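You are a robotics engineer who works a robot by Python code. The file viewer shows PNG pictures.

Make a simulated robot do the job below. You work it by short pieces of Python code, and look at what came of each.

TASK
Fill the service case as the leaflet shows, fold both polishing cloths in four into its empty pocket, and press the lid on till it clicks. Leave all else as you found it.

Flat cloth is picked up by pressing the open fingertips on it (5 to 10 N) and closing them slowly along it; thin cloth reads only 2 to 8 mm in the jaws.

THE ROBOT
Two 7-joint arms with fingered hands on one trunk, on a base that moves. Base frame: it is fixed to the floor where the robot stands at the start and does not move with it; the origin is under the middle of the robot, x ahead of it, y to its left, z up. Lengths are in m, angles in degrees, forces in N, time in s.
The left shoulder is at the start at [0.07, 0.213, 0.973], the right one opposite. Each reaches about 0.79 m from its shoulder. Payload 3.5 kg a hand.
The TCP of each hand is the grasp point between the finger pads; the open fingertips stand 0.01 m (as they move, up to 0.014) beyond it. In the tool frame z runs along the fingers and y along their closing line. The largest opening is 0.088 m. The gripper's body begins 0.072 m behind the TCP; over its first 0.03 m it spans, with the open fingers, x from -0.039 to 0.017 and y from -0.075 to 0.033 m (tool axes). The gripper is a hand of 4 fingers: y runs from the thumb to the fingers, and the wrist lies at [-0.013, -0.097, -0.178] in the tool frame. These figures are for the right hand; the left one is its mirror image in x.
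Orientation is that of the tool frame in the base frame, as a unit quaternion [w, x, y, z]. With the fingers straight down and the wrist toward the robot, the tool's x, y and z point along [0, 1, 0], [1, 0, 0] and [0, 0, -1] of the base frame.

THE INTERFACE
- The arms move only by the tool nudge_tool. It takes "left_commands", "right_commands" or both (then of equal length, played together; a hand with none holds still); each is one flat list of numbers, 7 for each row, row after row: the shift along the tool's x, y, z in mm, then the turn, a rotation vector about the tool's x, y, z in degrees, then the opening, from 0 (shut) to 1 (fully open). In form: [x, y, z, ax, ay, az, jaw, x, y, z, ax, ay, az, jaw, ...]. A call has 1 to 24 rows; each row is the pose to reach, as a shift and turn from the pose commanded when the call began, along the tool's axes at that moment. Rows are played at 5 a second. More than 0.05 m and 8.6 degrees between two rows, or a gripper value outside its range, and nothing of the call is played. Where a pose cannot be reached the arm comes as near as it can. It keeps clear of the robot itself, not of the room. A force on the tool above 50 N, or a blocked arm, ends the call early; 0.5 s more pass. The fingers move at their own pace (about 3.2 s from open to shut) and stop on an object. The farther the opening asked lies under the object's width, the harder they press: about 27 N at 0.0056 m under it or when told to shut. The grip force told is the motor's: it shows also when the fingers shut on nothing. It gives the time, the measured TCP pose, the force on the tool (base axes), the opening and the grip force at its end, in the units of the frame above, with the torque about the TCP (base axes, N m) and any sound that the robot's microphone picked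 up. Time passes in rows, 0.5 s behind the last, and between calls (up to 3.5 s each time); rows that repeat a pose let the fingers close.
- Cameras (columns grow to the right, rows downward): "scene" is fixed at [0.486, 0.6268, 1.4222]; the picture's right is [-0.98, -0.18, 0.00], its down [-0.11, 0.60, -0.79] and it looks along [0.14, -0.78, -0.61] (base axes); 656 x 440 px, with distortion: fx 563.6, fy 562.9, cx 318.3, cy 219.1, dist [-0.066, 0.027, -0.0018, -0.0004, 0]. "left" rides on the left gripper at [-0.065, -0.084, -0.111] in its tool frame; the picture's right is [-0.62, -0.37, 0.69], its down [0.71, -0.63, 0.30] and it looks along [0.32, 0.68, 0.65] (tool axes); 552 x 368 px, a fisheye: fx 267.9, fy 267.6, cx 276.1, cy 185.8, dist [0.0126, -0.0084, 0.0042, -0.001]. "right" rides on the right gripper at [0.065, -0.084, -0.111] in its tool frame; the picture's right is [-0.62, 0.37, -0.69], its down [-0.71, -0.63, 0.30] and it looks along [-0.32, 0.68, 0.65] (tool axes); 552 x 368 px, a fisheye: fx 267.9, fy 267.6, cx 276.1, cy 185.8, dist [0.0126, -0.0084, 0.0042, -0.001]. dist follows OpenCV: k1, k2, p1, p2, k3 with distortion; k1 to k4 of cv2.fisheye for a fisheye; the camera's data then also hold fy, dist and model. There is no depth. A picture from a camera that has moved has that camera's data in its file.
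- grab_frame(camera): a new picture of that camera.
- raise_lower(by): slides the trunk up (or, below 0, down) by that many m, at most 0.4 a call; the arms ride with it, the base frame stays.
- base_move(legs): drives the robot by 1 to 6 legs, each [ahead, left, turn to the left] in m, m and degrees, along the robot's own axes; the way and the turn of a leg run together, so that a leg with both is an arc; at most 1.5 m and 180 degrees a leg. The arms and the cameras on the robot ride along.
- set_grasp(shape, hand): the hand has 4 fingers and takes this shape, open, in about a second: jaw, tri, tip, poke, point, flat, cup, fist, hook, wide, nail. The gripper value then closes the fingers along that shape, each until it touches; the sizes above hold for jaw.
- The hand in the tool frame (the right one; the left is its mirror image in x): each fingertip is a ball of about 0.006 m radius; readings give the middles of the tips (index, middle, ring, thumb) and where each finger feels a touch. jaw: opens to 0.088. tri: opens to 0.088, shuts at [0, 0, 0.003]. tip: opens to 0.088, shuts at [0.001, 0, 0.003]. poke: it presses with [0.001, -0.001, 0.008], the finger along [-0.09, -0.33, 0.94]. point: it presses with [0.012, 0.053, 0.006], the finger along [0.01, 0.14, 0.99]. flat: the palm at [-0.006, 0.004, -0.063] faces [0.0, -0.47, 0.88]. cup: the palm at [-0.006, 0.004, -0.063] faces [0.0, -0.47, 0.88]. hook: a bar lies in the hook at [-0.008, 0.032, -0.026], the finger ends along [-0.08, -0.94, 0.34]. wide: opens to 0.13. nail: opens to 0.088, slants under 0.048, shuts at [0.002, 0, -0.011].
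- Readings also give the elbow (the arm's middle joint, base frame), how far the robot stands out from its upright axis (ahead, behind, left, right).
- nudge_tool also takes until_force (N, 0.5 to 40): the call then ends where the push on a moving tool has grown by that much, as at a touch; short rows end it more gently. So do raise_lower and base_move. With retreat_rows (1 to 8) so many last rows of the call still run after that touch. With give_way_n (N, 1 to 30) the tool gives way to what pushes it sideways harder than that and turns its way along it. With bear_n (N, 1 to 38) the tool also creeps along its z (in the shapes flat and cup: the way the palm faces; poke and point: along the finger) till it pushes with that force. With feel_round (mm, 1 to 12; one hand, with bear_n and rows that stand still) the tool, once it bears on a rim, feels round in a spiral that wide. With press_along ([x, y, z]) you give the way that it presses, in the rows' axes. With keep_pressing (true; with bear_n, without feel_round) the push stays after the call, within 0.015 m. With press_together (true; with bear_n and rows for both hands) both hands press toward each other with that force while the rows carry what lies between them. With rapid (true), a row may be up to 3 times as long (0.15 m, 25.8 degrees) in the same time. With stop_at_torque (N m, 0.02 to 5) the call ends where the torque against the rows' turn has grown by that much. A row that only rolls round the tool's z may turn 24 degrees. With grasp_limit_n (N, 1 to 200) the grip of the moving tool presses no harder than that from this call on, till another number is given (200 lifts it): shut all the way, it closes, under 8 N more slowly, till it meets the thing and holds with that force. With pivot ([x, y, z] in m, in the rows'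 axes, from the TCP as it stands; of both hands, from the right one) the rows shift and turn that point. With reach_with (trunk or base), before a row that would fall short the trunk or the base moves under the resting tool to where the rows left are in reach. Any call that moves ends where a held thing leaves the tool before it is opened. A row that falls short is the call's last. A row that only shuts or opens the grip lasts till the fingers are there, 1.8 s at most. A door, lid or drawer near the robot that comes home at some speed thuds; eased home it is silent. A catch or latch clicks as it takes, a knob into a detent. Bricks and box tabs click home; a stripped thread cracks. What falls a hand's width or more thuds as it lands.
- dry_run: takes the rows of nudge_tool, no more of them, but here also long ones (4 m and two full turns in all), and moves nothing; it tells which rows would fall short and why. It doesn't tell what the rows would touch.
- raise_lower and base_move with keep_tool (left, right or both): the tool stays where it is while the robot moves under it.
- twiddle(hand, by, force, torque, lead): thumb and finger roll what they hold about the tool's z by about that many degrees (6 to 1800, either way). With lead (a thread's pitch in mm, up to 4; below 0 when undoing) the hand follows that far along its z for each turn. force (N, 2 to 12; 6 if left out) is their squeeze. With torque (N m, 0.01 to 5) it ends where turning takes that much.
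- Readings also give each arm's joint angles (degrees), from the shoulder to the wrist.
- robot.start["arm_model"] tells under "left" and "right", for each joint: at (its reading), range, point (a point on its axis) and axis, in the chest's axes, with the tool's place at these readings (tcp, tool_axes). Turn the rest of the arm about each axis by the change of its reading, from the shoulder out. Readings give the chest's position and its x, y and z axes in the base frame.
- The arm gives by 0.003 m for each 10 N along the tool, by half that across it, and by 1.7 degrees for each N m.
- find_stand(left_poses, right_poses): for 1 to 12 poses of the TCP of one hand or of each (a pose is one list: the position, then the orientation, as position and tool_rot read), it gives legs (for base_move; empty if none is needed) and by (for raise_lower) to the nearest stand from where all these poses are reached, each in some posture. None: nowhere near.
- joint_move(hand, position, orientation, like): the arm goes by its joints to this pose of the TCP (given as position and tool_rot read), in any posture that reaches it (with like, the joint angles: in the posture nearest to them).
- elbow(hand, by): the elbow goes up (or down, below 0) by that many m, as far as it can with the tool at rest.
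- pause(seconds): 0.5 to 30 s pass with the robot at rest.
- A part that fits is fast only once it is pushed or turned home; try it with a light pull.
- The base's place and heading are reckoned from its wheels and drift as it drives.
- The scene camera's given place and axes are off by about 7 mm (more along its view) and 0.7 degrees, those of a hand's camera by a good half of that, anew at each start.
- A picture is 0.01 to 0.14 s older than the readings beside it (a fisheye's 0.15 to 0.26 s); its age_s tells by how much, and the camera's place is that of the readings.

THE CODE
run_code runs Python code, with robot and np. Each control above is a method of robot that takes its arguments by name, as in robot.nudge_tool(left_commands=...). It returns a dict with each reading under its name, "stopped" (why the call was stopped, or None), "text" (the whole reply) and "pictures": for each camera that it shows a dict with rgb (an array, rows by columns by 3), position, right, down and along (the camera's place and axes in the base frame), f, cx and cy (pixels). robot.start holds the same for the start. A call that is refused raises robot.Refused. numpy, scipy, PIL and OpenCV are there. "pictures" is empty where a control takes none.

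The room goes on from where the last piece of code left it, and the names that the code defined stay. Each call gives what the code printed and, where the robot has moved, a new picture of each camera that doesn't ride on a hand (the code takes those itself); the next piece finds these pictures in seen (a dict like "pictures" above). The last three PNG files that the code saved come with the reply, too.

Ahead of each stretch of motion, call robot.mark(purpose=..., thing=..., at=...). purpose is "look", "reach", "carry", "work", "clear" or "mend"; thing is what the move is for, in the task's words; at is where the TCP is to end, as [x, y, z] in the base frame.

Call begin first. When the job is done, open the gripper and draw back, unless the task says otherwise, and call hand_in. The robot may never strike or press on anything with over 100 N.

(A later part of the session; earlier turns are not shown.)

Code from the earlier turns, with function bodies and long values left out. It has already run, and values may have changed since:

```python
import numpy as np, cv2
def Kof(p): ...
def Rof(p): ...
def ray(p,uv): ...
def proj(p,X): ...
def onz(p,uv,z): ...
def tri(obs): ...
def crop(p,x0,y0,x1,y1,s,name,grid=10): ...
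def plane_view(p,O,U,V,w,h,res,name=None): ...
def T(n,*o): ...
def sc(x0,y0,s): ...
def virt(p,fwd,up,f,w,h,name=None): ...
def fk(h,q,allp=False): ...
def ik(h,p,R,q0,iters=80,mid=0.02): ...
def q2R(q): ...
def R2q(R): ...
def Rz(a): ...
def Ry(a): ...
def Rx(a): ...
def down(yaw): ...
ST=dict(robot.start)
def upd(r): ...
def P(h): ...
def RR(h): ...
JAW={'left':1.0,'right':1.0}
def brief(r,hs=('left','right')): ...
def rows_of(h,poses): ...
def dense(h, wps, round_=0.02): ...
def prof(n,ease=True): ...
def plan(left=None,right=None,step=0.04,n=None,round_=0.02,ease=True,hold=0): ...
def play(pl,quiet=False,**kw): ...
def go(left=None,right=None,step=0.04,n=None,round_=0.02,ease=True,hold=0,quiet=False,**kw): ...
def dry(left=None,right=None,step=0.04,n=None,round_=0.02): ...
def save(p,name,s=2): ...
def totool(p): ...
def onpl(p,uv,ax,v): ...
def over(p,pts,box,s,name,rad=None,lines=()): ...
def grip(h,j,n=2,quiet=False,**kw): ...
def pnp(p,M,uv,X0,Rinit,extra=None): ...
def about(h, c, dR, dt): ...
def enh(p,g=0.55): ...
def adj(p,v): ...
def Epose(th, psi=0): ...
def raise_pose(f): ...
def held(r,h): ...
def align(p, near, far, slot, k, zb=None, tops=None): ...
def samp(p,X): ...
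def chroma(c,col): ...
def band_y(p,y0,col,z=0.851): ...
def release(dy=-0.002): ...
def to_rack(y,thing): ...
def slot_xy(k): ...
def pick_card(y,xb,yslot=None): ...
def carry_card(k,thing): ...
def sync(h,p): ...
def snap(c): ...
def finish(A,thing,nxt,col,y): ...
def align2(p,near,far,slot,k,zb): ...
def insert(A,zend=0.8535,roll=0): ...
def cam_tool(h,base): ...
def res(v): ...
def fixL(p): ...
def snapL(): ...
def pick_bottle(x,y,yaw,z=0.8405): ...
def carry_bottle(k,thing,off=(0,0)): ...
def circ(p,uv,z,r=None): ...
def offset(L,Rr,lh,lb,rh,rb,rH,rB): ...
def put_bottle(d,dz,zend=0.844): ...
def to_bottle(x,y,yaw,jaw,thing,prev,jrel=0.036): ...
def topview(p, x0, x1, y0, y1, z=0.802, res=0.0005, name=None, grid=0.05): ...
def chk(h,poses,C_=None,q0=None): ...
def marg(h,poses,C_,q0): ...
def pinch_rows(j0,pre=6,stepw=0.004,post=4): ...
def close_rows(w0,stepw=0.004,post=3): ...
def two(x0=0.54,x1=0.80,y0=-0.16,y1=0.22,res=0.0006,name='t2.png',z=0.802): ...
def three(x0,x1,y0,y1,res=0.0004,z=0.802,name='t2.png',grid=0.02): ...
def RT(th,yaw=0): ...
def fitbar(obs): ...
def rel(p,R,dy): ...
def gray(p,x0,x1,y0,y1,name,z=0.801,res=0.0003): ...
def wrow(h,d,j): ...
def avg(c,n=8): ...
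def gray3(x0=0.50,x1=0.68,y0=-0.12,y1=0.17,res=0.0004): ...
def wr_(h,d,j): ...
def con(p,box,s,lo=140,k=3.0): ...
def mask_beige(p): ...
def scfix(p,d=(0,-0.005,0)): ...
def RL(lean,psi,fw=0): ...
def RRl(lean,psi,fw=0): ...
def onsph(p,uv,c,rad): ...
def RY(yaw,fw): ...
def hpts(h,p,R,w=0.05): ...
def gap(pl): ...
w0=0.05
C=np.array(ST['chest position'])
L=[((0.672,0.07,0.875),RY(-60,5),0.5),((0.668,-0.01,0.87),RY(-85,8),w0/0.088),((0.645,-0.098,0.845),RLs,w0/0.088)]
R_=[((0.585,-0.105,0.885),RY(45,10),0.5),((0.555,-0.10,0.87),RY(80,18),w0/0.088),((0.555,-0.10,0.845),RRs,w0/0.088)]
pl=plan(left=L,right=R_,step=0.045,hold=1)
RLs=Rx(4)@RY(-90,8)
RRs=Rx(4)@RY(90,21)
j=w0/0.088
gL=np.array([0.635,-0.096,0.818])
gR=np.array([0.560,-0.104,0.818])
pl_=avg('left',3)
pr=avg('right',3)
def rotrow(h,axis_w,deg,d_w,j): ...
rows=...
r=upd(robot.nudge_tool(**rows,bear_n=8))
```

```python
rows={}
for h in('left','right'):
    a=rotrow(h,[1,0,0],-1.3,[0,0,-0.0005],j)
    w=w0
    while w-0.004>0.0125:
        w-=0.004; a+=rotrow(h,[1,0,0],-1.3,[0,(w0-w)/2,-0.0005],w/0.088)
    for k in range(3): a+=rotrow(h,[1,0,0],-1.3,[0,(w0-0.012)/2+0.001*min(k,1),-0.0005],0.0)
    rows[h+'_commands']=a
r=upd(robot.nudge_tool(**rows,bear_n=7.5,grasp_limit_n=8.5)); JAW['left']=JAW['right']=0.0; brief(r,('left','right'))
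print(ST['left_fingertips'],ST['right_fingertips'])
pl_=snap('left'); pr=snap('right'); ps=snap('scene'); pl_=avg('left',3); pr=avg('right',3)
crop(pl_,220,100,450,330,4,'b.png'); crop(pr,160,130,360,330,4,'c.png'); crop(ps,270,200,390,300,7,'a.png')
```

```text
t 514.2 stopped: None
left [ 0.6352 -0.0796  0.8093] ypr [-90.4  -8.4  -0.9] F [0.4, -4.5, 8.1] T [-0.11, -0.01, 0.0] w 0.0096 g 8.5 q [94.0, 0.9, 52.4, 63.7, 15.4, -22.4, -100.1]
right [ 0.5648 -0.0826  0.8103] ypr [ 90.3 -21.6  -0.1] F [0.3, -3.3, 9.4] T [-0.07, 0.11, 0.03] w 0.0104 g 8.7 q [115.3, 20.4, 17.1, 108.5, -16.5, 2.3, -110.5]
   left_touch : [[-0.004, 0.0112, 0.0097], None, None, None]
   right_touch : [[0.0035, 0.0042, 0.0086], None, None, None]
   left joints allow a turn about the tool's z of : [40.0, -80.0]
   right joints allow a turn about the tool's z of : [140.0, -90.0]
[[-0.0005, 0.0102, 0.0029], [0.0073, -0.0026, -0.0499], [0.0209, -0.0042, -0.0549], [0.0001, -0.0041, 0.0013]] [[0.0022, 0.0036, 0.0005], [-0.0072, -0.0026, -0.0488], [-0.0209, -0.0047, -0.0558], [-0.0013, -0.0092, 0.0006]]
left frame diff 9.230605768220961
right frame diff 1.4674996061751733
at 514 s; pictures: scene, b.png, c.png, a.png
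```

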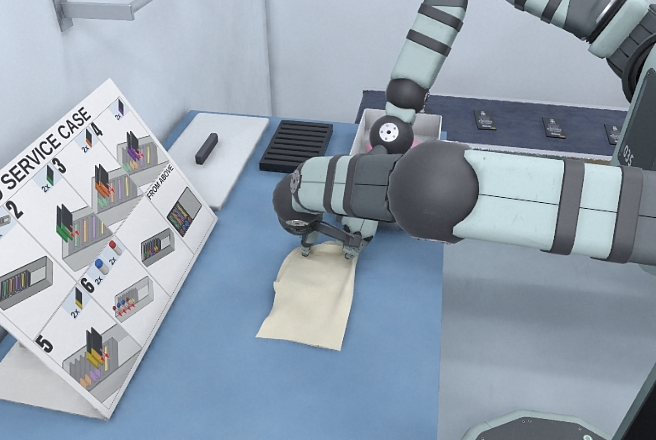

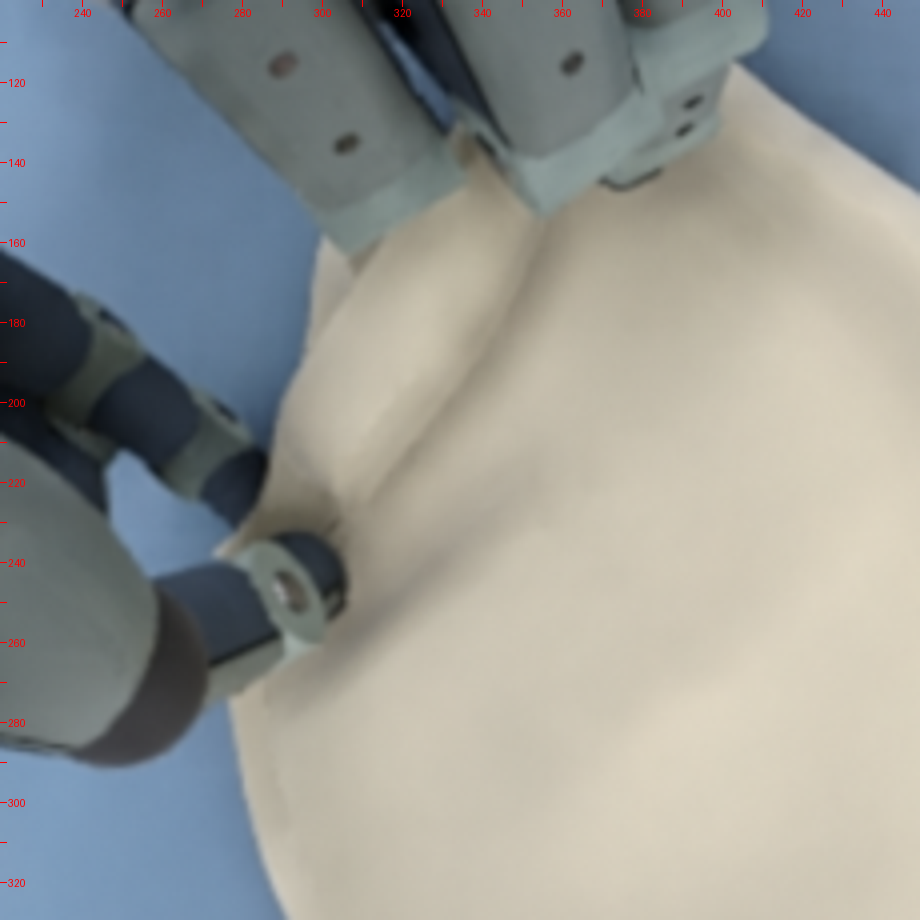

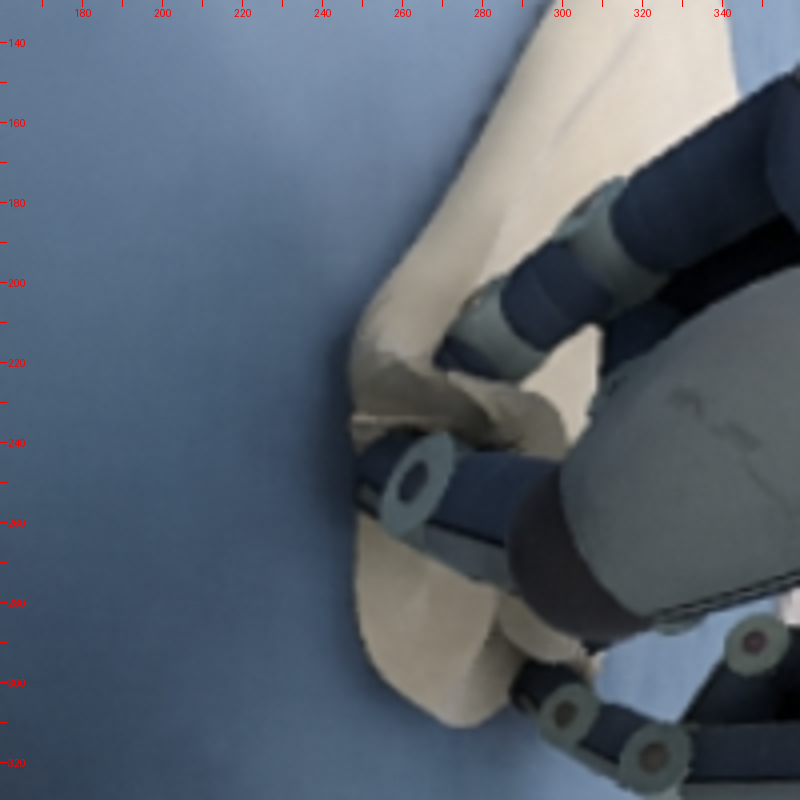

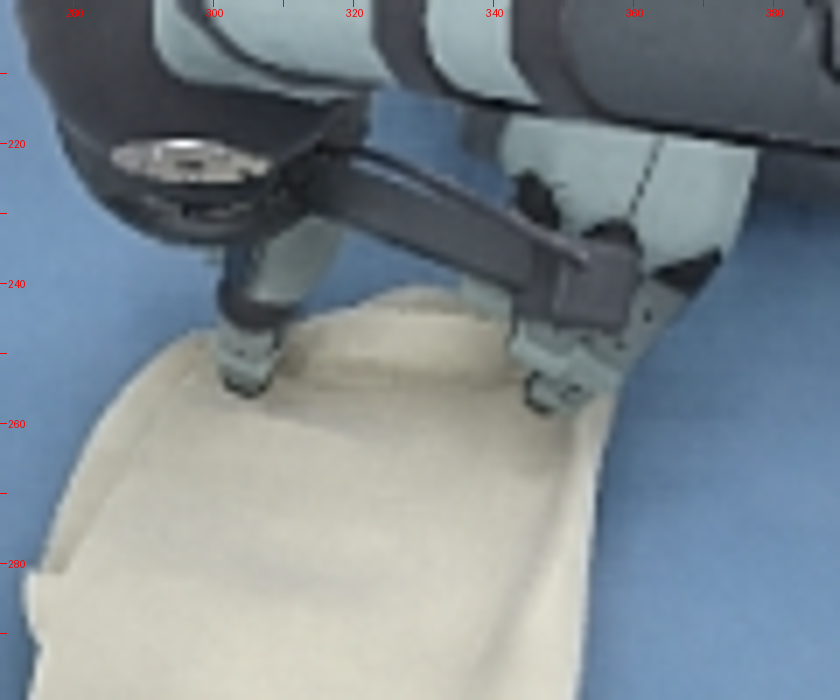

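```python
robot.mark(purpose='work',thing='beige polishing cloth, second fold',at=[0.569,0.078,0.83])
RLs=RY(-90,8); RRs=RY(90,21)
r=go(left=[((0.636,-0.078,0.835),RLs,0.0),((0.639,-0.055,0.872),RLs,0.0)],right=[((0.563,-0.081,0.836),RRs,0.0),((0.563,-0.057,0.873),RRs,0.0)],step=0.014,hold=1)
pl_=snap('left'); pr=snap('right'); ps=snap('scene'); pl_=avg('left',3); pr=avg('right',3)
save(pl_,'b.png'); crop(pr,160,130,400,368,4,'c.png'); crop(ps,240,190,400,370,5,'a.png')
```

```text
t 516.1 stopped: None
left [ 0.6381 -0.052   0.8665] ypr [-89.8  -7.6   0.6] F [0.1, 0.2, 0.0] T [-0.02, 0.02, -0.02] w 0.0052 g 3.8 q [103.3, 5.8, 53.0, 71.8, 18.6, -24.9, -96.9]
right [ 0.5636 -0.0552  0.8693] ypr [ 89.9 -20.6   0.1] F [0.8, -0.7, 0.9] T [0.03, 0.1, 0.05] w 0.007 g 3.6 q [125.3, 18.2, 20.1, 113.5, -12.4, 0.5, -102.0]
   left joints allow a turn about the tool's z of : [50.0, -70.0]
   right joints allow a turn about the tool's z of : [60.0, -90.0]
left frame diff 6.143985638521319
right frame diff 7.520647907477421
at 516 s; pictures: scene, b.png, c.png, a.png
```

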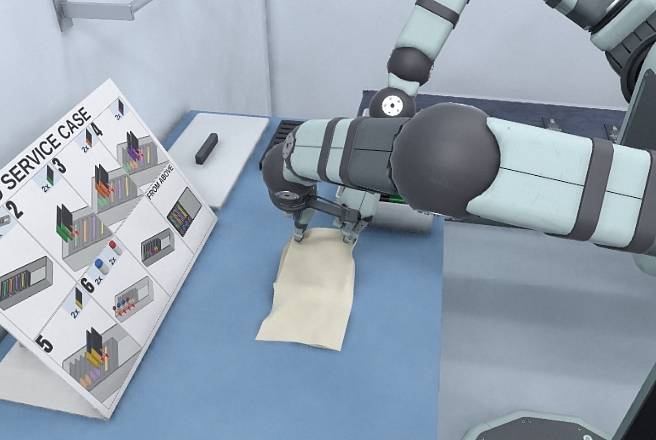

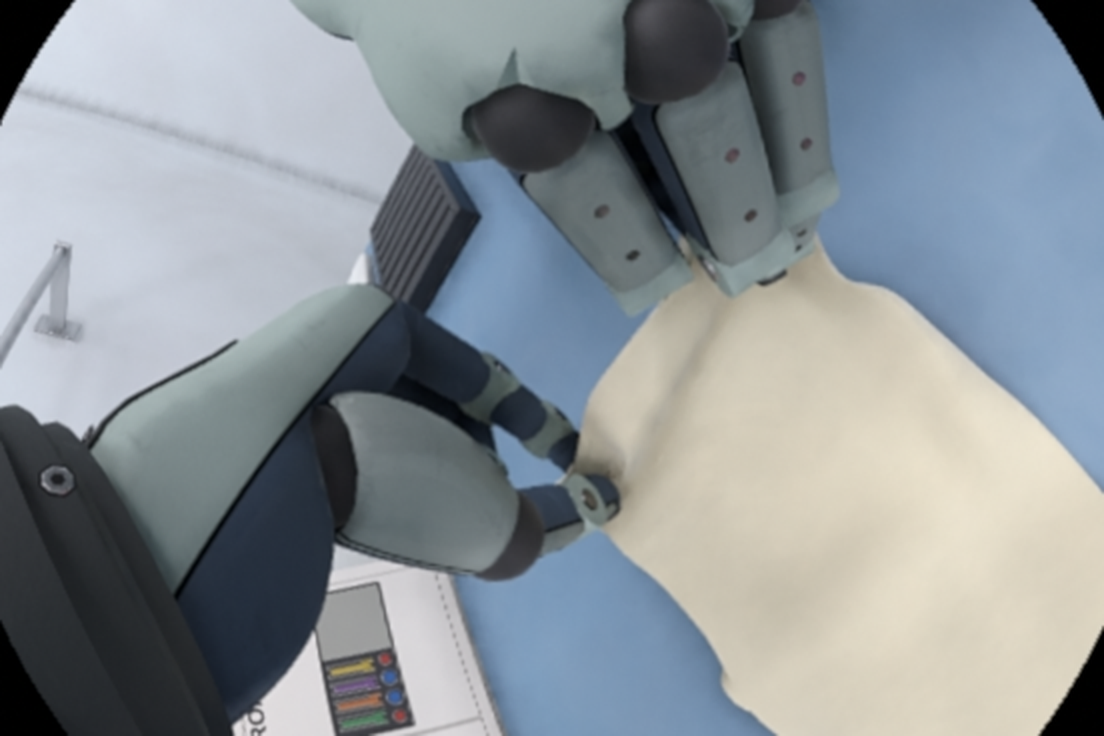

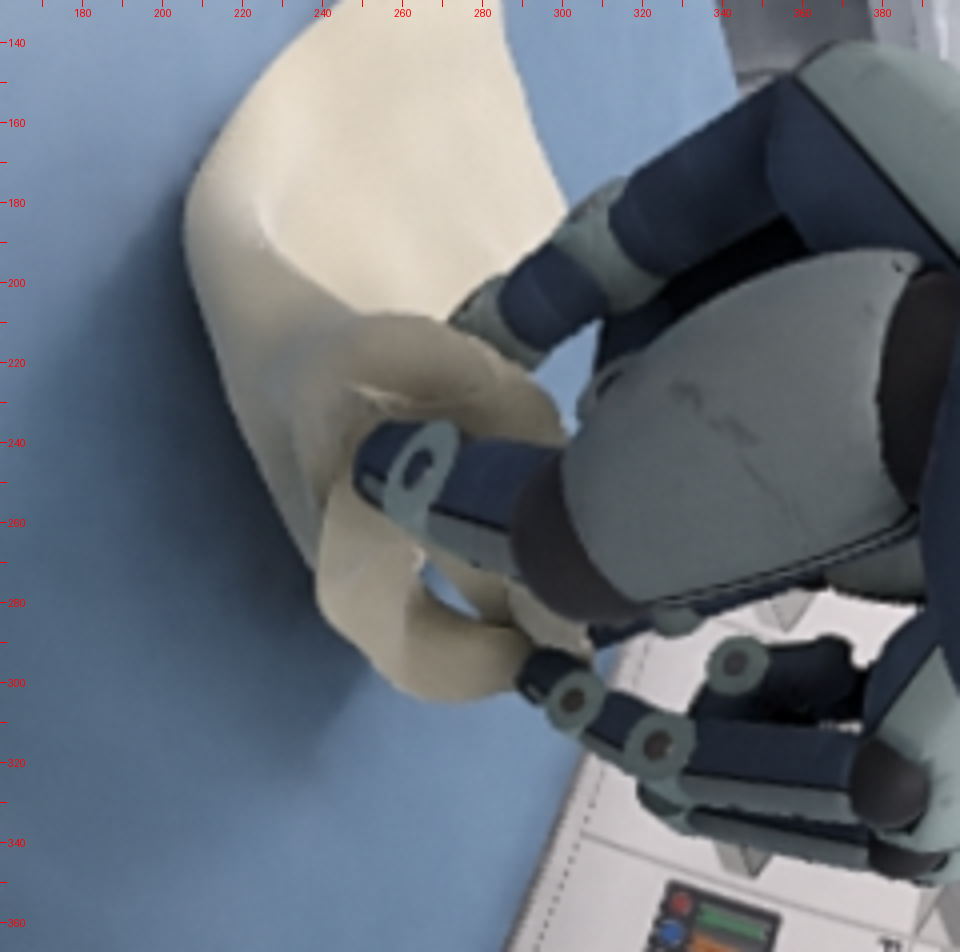

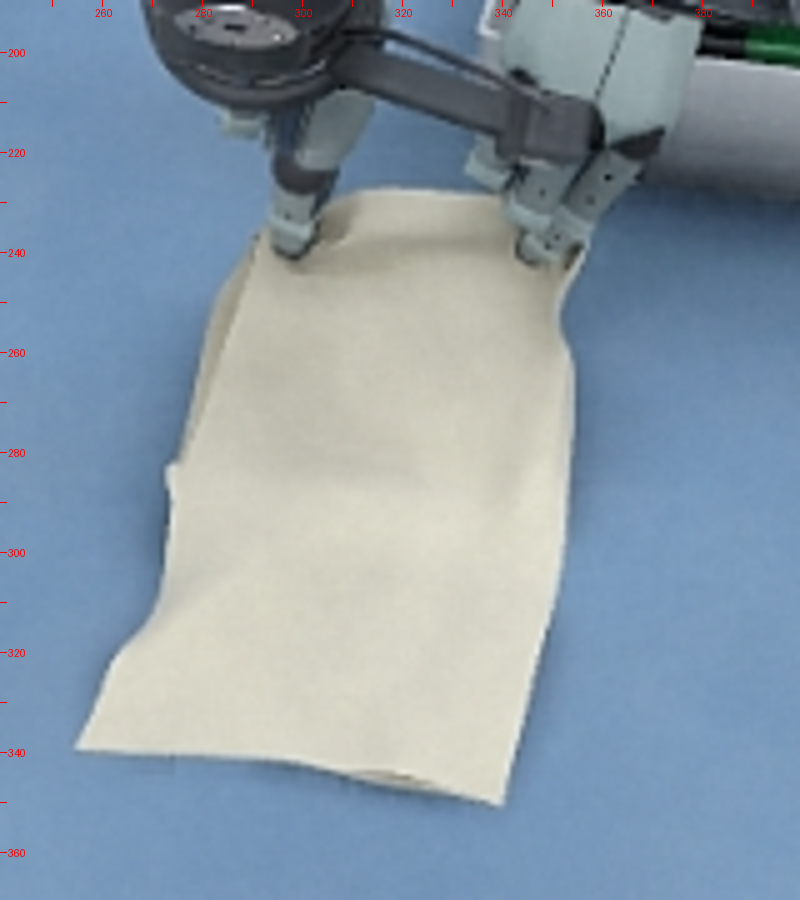

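```python
arc=[(-0.022,0.888),(0.015,0.89),(0.05,0.87),(0.076,0.838)]
xs=np.linspace(0,1,4)
r=go(left=[((0.640+0.008*t,y,z),RLs,0.0) for t,(y,z) in zip(xs,arc)],right=[((0.564+0.005*t,y-0.001,z+0.002),RRs,0.0) for t,(y,z) in zip(xs,arc)],step=0.014,hold=1,grasp_limit_n=8.5)
pl_=snap('left'); pr=snap('right'); ps=snap('scene'); pl_=avg('left',3); pr=avg('right',3); ps=avg('scene',3)
save(pl_,'b.png'); save(pr,'c.png'); crop(ps,240,240,400,380,6,'a.png')
```

```text
t 519.9 stopped: None
left [0.6476 0.0756 0.8376] ypr [-89.8  -8.    0. ] F [-0.2, 0.2, 0.2] T [-0.03, 0.02, -0.01] w 0.0052 g 4.3 q [102.9, 22.4, 46.8, 78.2, 14.3, -28.0, -108.2]
right [0.5702 0.0748 0.84  ] ypr [ 89.9 -21.   -0.4] F [1.0, -0.3, 0.9] T [-0.02, 0.1, 0.03] w 0.007 g 3.4 q [115.9, -0.7, 32.2, 100.5, -4.8, 6.9, -87.8]
   left joints allow a turn about the tool's z of : [80.0, -70.0]
   right joints allow a turn about the tool's z of : [80.0, -70.0]
left frame diff 5.696930463663096
right frame diff 2.2776875262549883
scene frame diff 1.1500300258684406
at 520 s; pictures: scene, b.png, c.png, a.png
```

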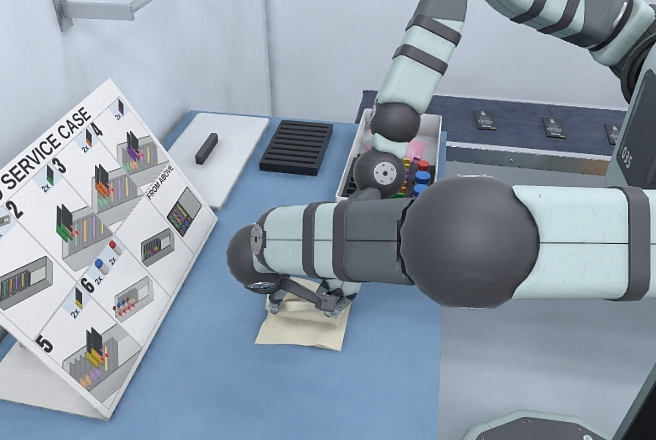

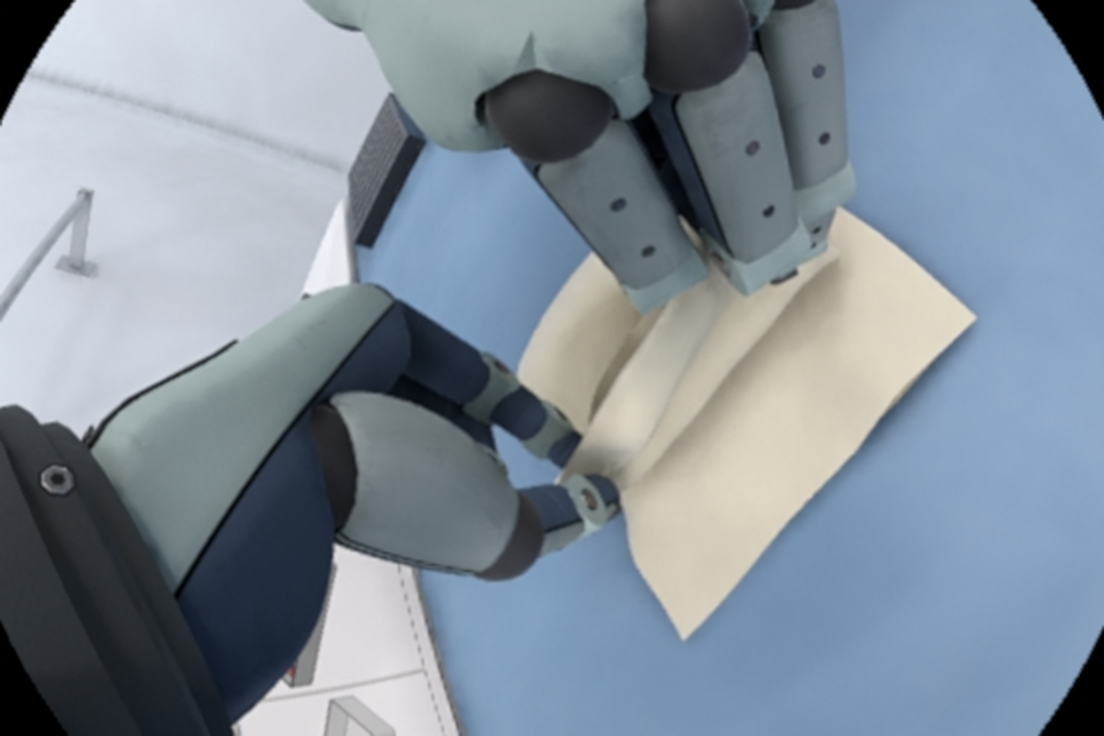

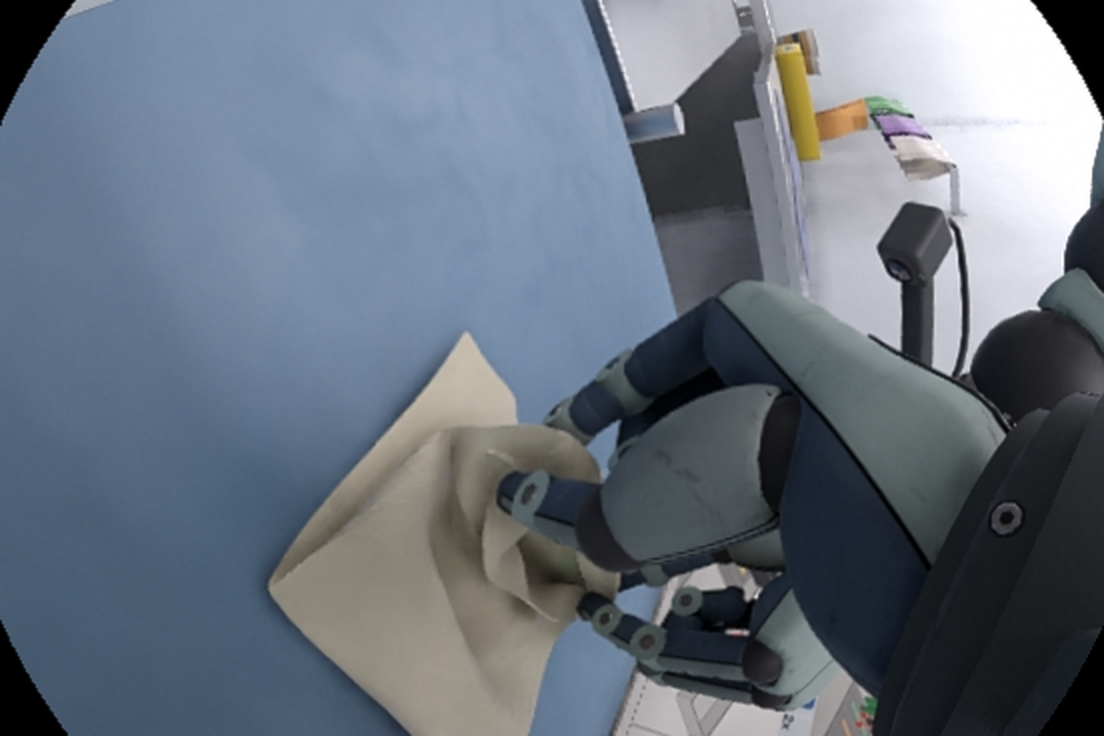

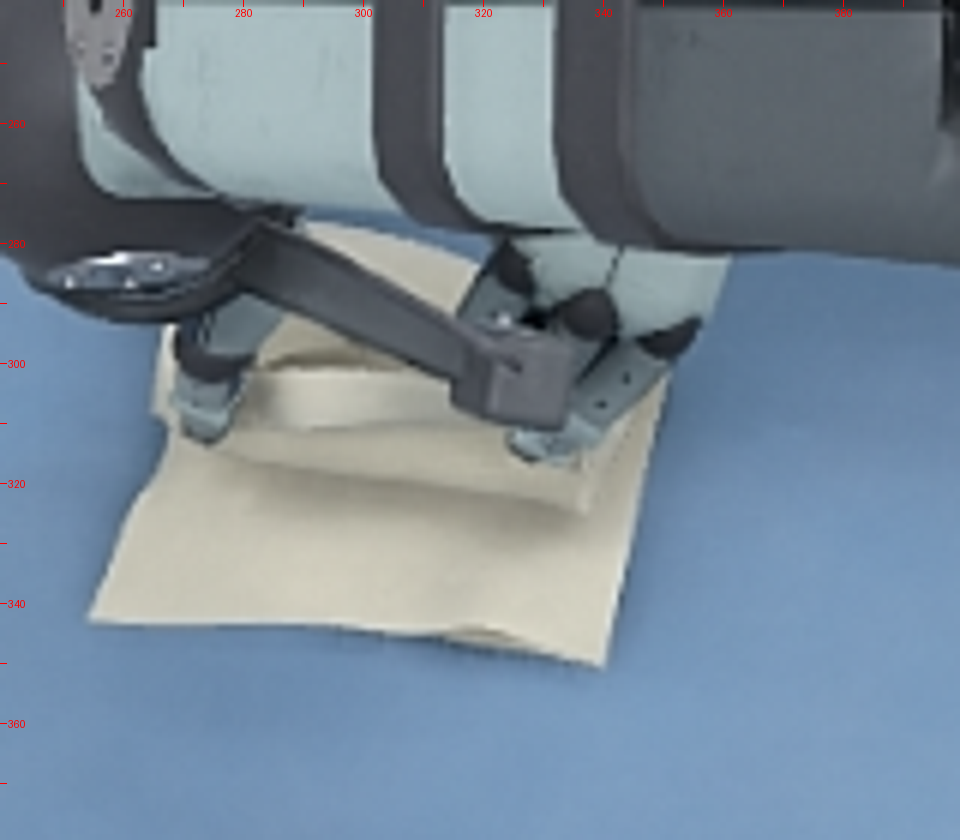

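```python
robot.mark(purpose='work',thing='beige polishing cloth, second fold',at=[0.57,0.105,0.832])
r=go(left=[((0.650,0.083,0.829),RLs,0.0)],right=[((0.570,0.080,0.832),RRs,0.0)],n=2,quiet=True)
pL,pR=P('left'),P('right')
pl={h:[(p+np.array([0,(w-0.006)/2*0.9,0]),R,w/0.088) for w in (0.014,0.022,0.03,0.038,0.046,0.054,0.06,0.06)] for h,p,R in(('left',pL,RLs),('right',pR,RRs))}
r=play(pl)
pl_=snap('left'); pr=snap('right'); ps=snap('scene'); pl_=avg('left',3); pr=avg('right',3); ps=avg('scene',3)
save(pl_,'b.png'); save(pr,'c.png'); crop(ps,240,240,400,380,6,'a.png')
```

```text
t 522.7 stopped: None
left [0.6482 0.1065 0.8282] ypr [-90.4  -7.9  -0.1] F [0.1, 0.0, 0.2] T [0.02, 0.01, -0.01] w 0.0566 g 0.1 q [102.6, 25.3, 44.4, 77.6, 12.5, -30.4, -111.1]
right [0.5696 0.1054 0.8324] ypr [ 90.4 -21.3   0.4] F [0.8, -0.8, 0.8] T [0.03, 0.11, 0.05] w 0.0562 g 0.0 q [113.4, -4.9, 33.9, 96.2, -3.7, 7.2, -85.8]
   left joints allow a turn about the tool's z of : [170.0, -70.0]
   right joints allow a turn about the tool's z of : [80.0, -60.0]
left frame diff 5.86045965921025
right frame diff 8.852145032556185
scene frame diff 1.150952743902439
at 523 s; pictures: scene, b.png, c.png, a.png
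```

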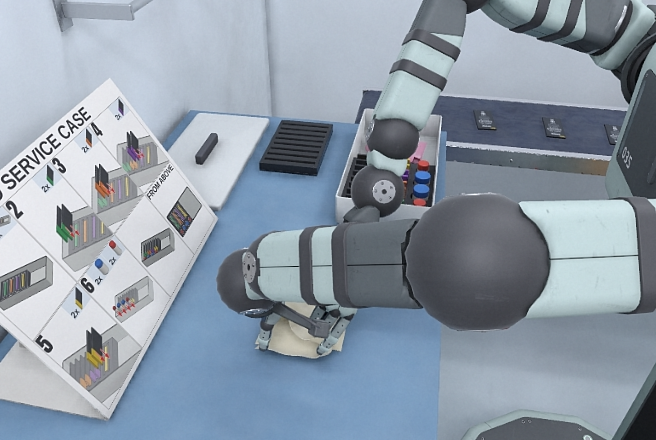

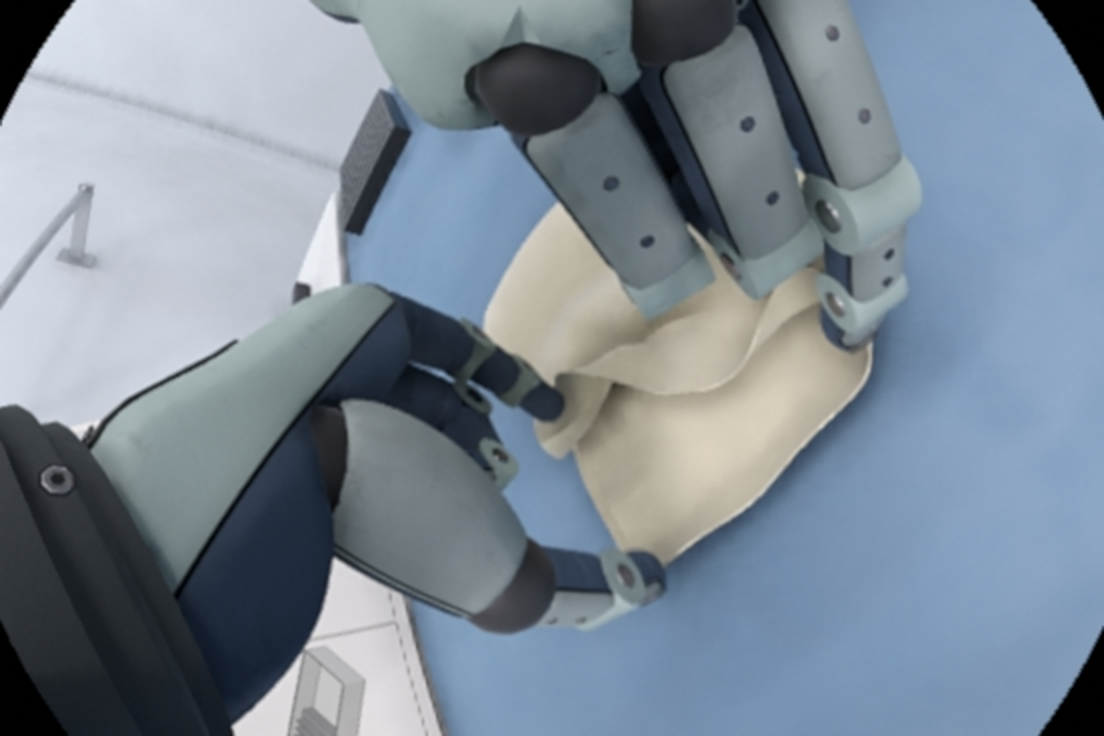

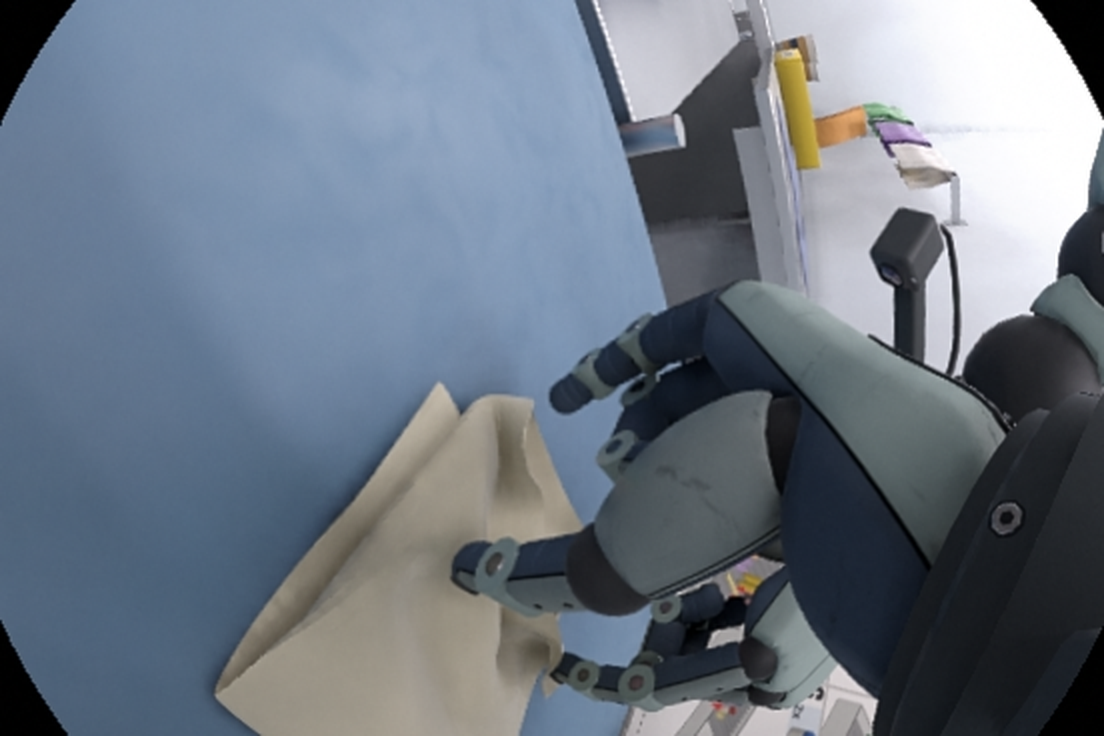

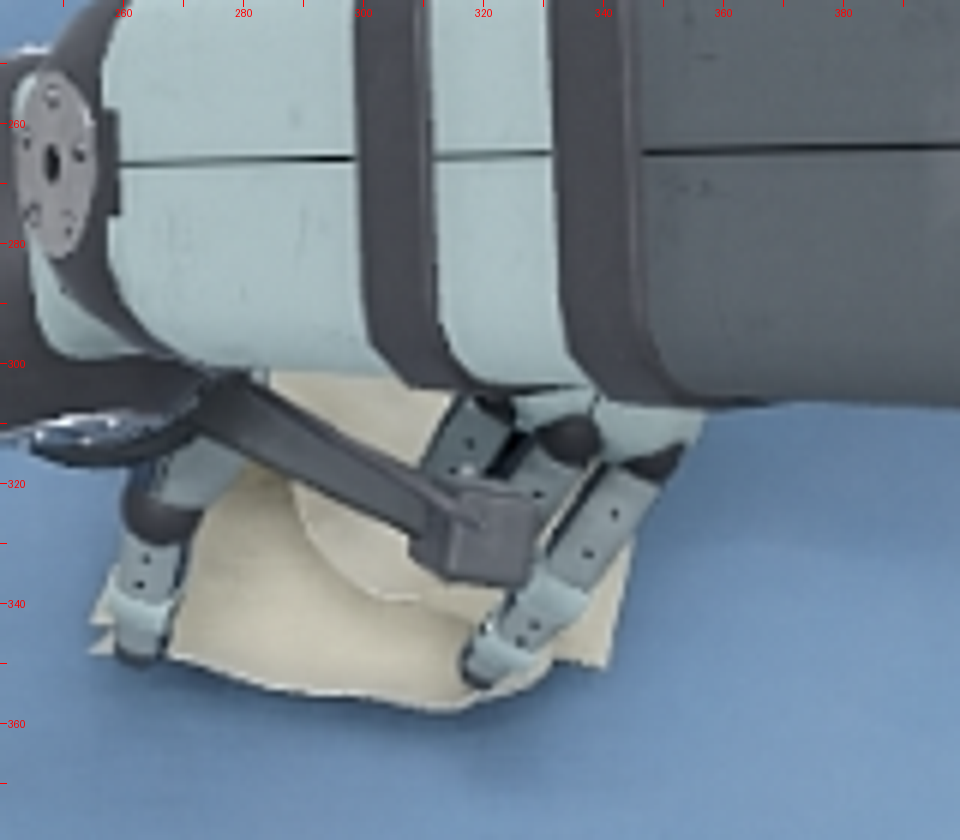

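```python
pl_=avg('left',6); pr=avg('right',6)
crop(pl_,230,130,400,300,6,'b.png'); crop(pr,200,170,330,368,5,'c.png')
```

```text
left frame diff 10.612627336693972
right frame diff 2.030496810018904
at 523 s; pictures: b.png, c.png
```

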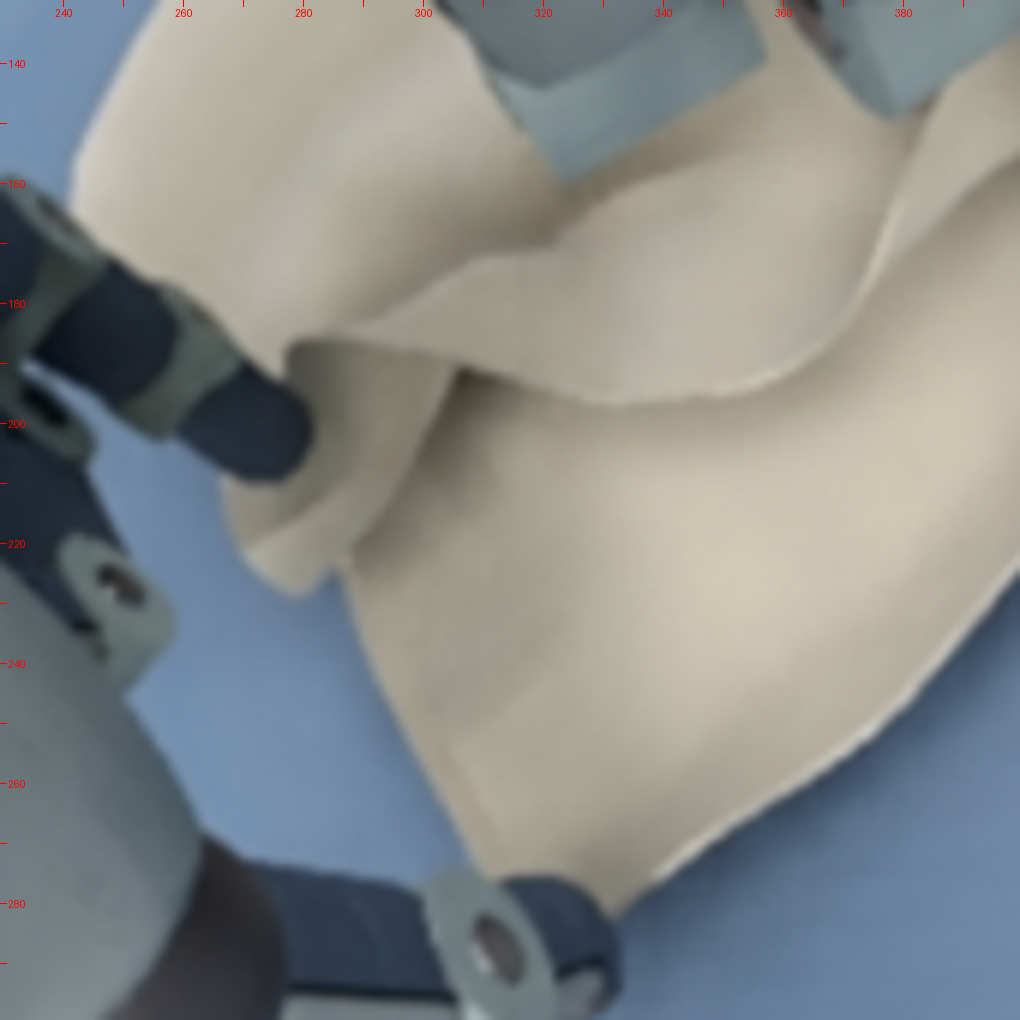

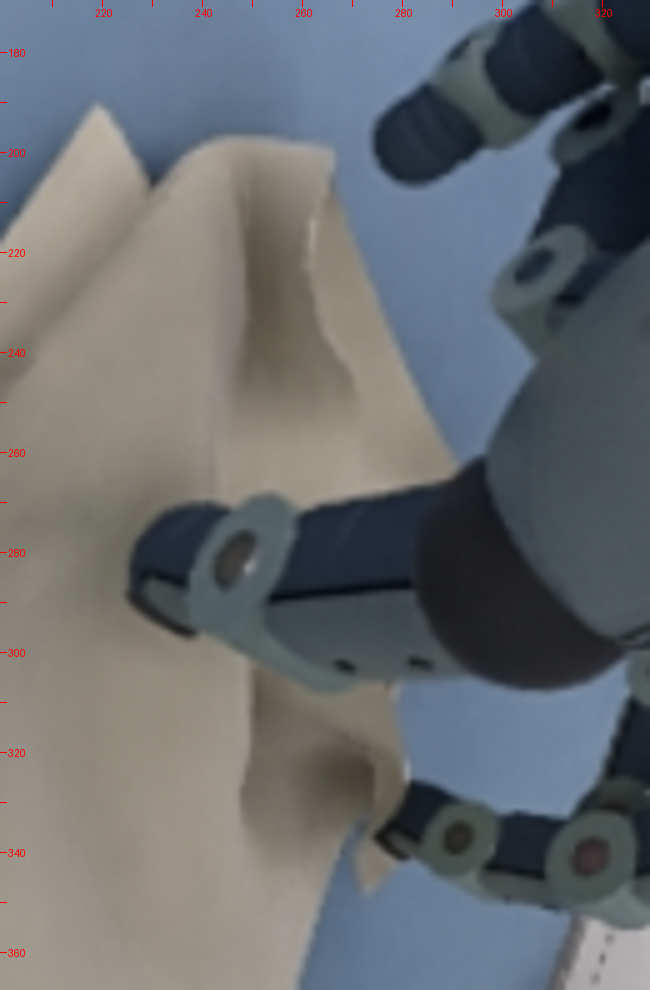

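```python
robot.mark(purpose='clear',thing='beige polishing cloth',at=[0.575,0.01,0.885])
pL,pR=P('left'),P('right')
r=go(left=[(pL+np.array([0.003,0.0,0.025]),RLs,0.66),(pL+np.array([0.02,0.0,0.05]),RLs,0.6)],right=[(pR+np.array([0,0,0.04]),RRs,0.66),((0.565,0.02,0.89),RY(90,15),0.6)],step=0.025,hold=2)
pl_=snap('left'); pr=snap('right'); ps=snap('scene'); pl_=avg('left',4); pr=avg('right',4); ps=avg('scene',3)
crop(pl_,240,60,480,300,4,'b.png'); crop(pr,120,130,360,368,4,'c.png'); crop(ps,240,260,380,380,7,'a.png')
```

```text
t 524.6 stopped: None
left [0.6686 0.1065 0.8788] ypr [-90.4  -7.9  -0.1] F [0.2, 0.3, 0.0] T [-0.04, 0.02, -0.03] w 0.0522 g 0.0 q [107.7, 23.9, 44.7, 74.2, 14.5, -36.7, -108.5]
right [0.5648 0.0201 0.8902] ypr [ 90.1 -14.9  -0.2] F [0.5, -0.2, 1.0] T [-0.03, 0.07, 0.02] w 0.0529 g 0.0 q [125.3, 8.6, 29.4, 106.2, -6.6, -5.5, -87.1]
   left_mean force : [0.2, 0.25, 0.11]
   right_mean force : [0.35, -0.49, 1.02]
   left joints allow a turn about the tool's z of : [70.0, -140.0]
   right joints allow a turn about the tool's z of : [120.0, -90.0]
left frame diff 1.0175613053980257
right frame diff 16.602122059441292
scene frame diff 1.1544969512195122
at 525 s; pictures: scene, b.png, c.png, a.png
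```

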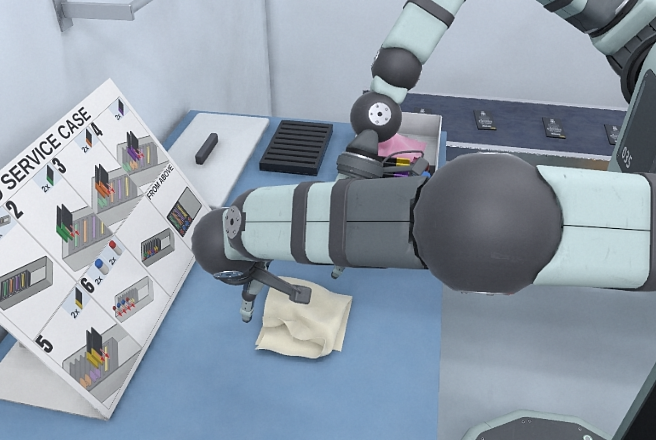

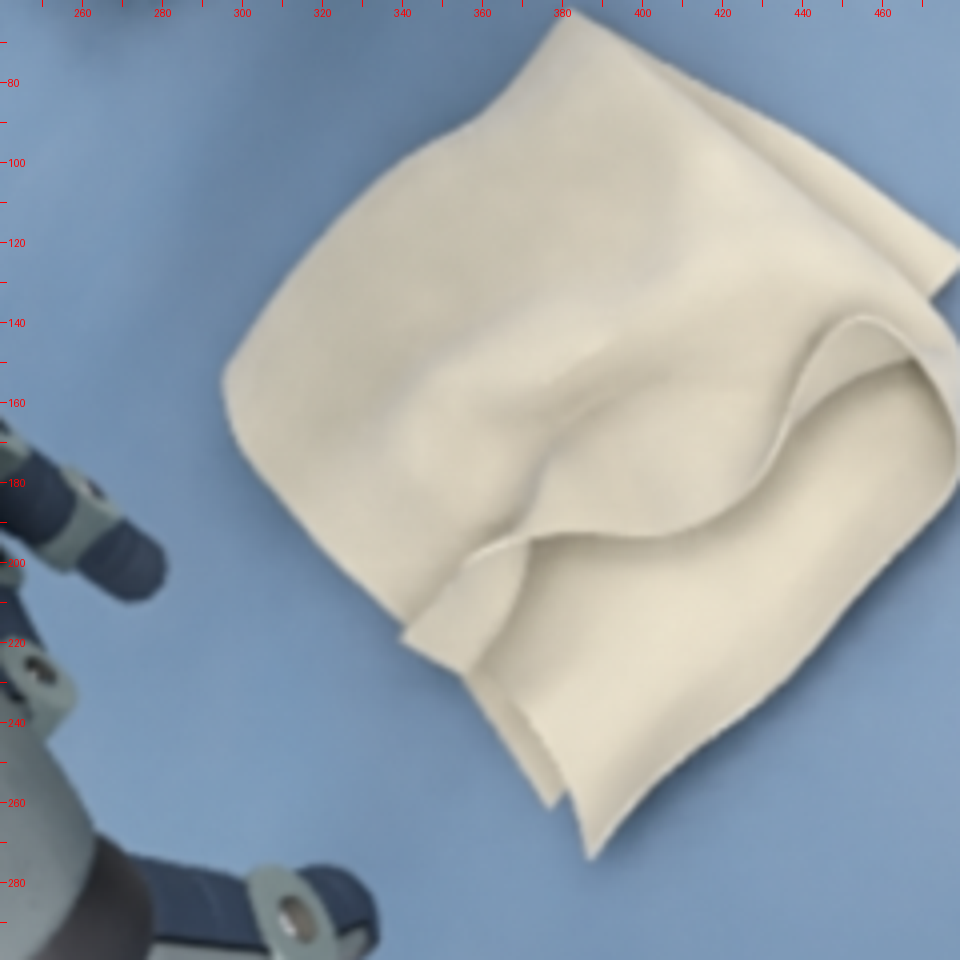

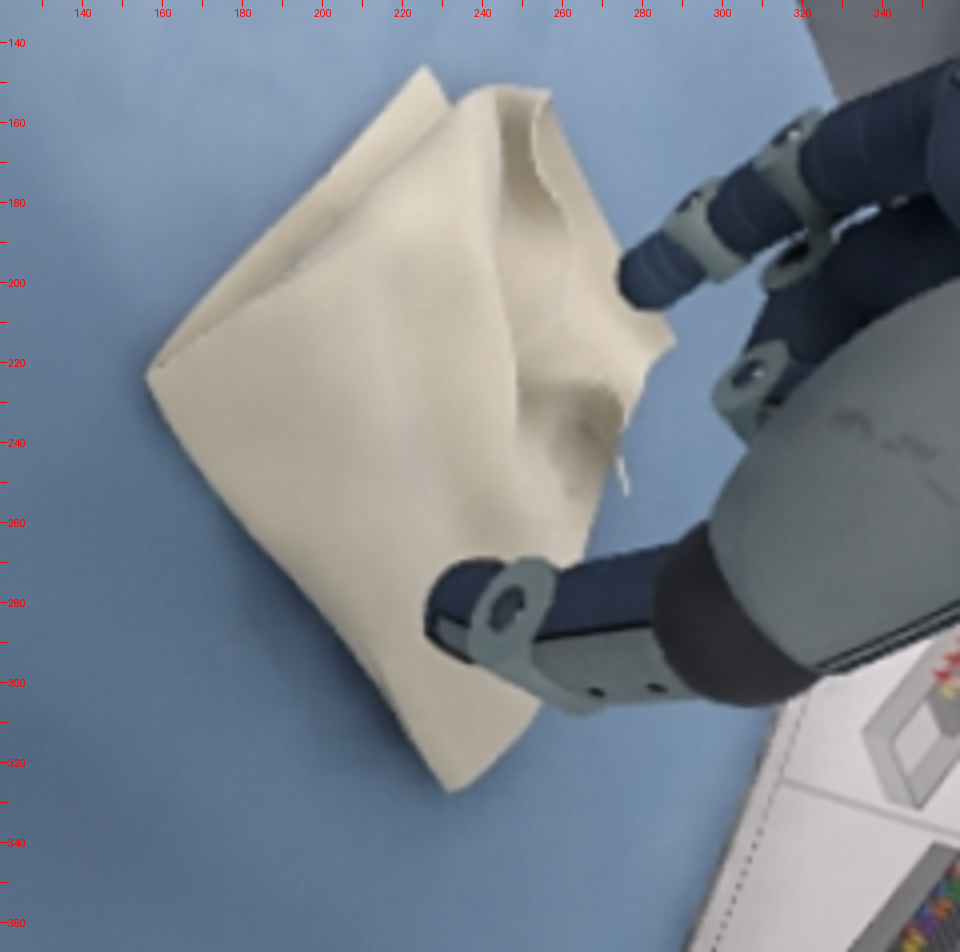

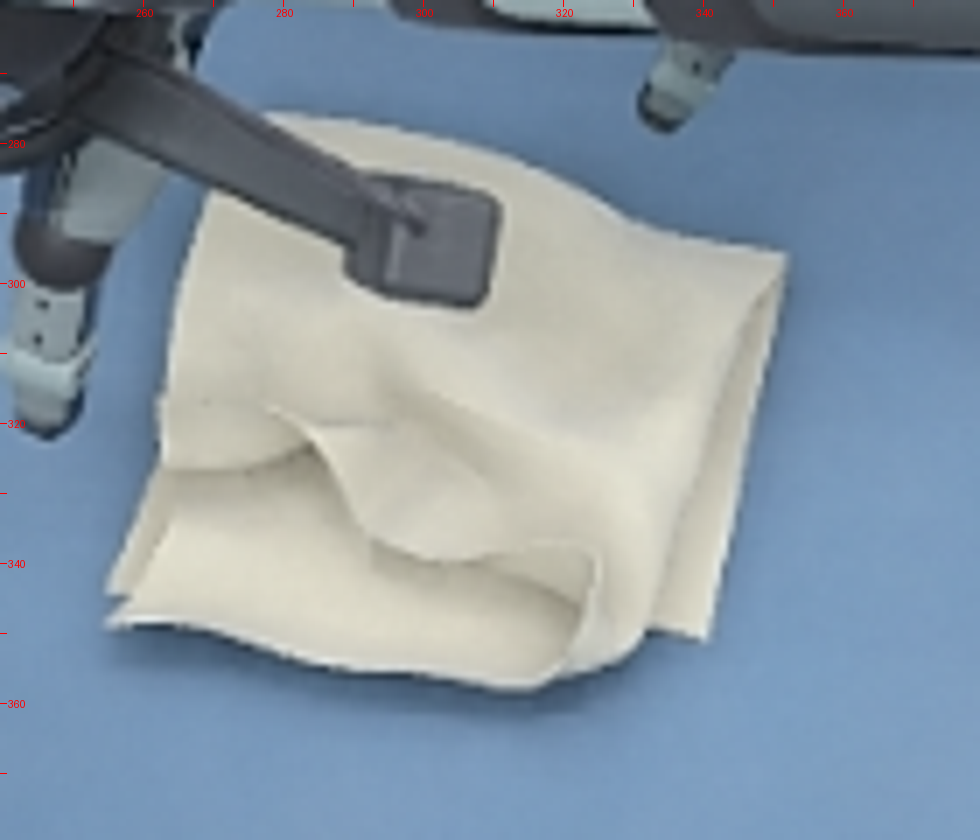

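```python
pl_=avg('left',6); pr=avg('right',6); ps=avg('scene',6); S=scfix(ps,(0,-0.007,0))
for k,(s,l) in {'Dtip':((262,316.5),(339.5,219.5)),'crease_far':((262.5,326.5),(357,228)),'crease_in':((284,321),(372,194)),'edge_top':((277.5,318),(356,200)),'B':((254.5,349),(387,274.5)),'A':((254.5,344.5),(377,262)),'lip':((302,339.5),(415,190)),'lipM':((324,338),(455,138)),'foldnear':((351.5,296),(382,61)),'foldfar':((274,277),(295,155))}.items():
    X,e=tri([(S,s),(pl_,l)]); print(k,X.round(4),e,proj(pr,X).round(0))
print(tri([(pl_,(339.5,219.5)),(pr,(276,252.5))])); print(tri([(pl_,(295,155)),(pr,(232,327))])); print(tri([(pl_,(382,61)),(pr,(156,223))]))
crop(pl_,320,160,420,280,8,'b.png'); crop(pr,235,195,300,275,12,'c.png')
```

```text
left frame diff 2.074383664146188
right frame diff 7.70014013600084
scene frame diff 1.1513800351071692
Dtip [0.6672 0.0822 0.8132] [array([-0.7, -1.1]), array([ 2.4, -0.2])] [[274. 255.]]
crease_far [0.6643 0.0927 0.803 ] [array([-0.7, -0.7]), array([ 1.8, -0.5])] [[269. 246.]]
crease_in [0.632  0.0934 0.8214] [array([-1.1, -0.4]), array([ 1.9, -1.5])] [[270. 226.]]
edge_top [0.6442 0.085  0.8177] [array([-1.4, -1.1]), array([ 3.3, -1.4])] [[269. 240.]]
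B [0.6642 0.1384 0.8078] [array([-1.2, -0.9]), array([ 2.9, -1.2])] [[286. 218.]]
A [0.669  0.1231 0.7983] [array([-1.2, -0.9]), array([ 2.7, -1. ])] [[277. 230.]]
lip [0.6081 0.1048 0.7989] [array([-3.9, -0.1]), array([ 4. , -6.7])] [[247. 203.]]
lipM [0.5695 0.1154 0.8218] [array([-0.3,  0.2]), array([-0. , -0.8])] [[251. 164.]]
foldnear [0.5443 0.0105 0.8049] [array([ 0. , -0.4]), array([0.6, 0.4])] [[156. 223.]]
foldfar [ 0.6668 -0.0033  0.8131] [array([ 1.4, -1.2]), array([0.7, 2.8])] [[239. 324.]]
(array([0.6657, 0.0842, 0.8173]), [array([ 1.7, -0.4]), array([0.8, 0.9])])
(array([ 0.6657, -0.0089,  0.8099]), [array([ 1.3, -0.2]), array([1., 1.])])
(array([0.5442, 0.0104, 0.8056]), [array([ 0.2, -0.1]), array([0.1, 0.2])])
at 525 s; pictures: b.png, c.png
```

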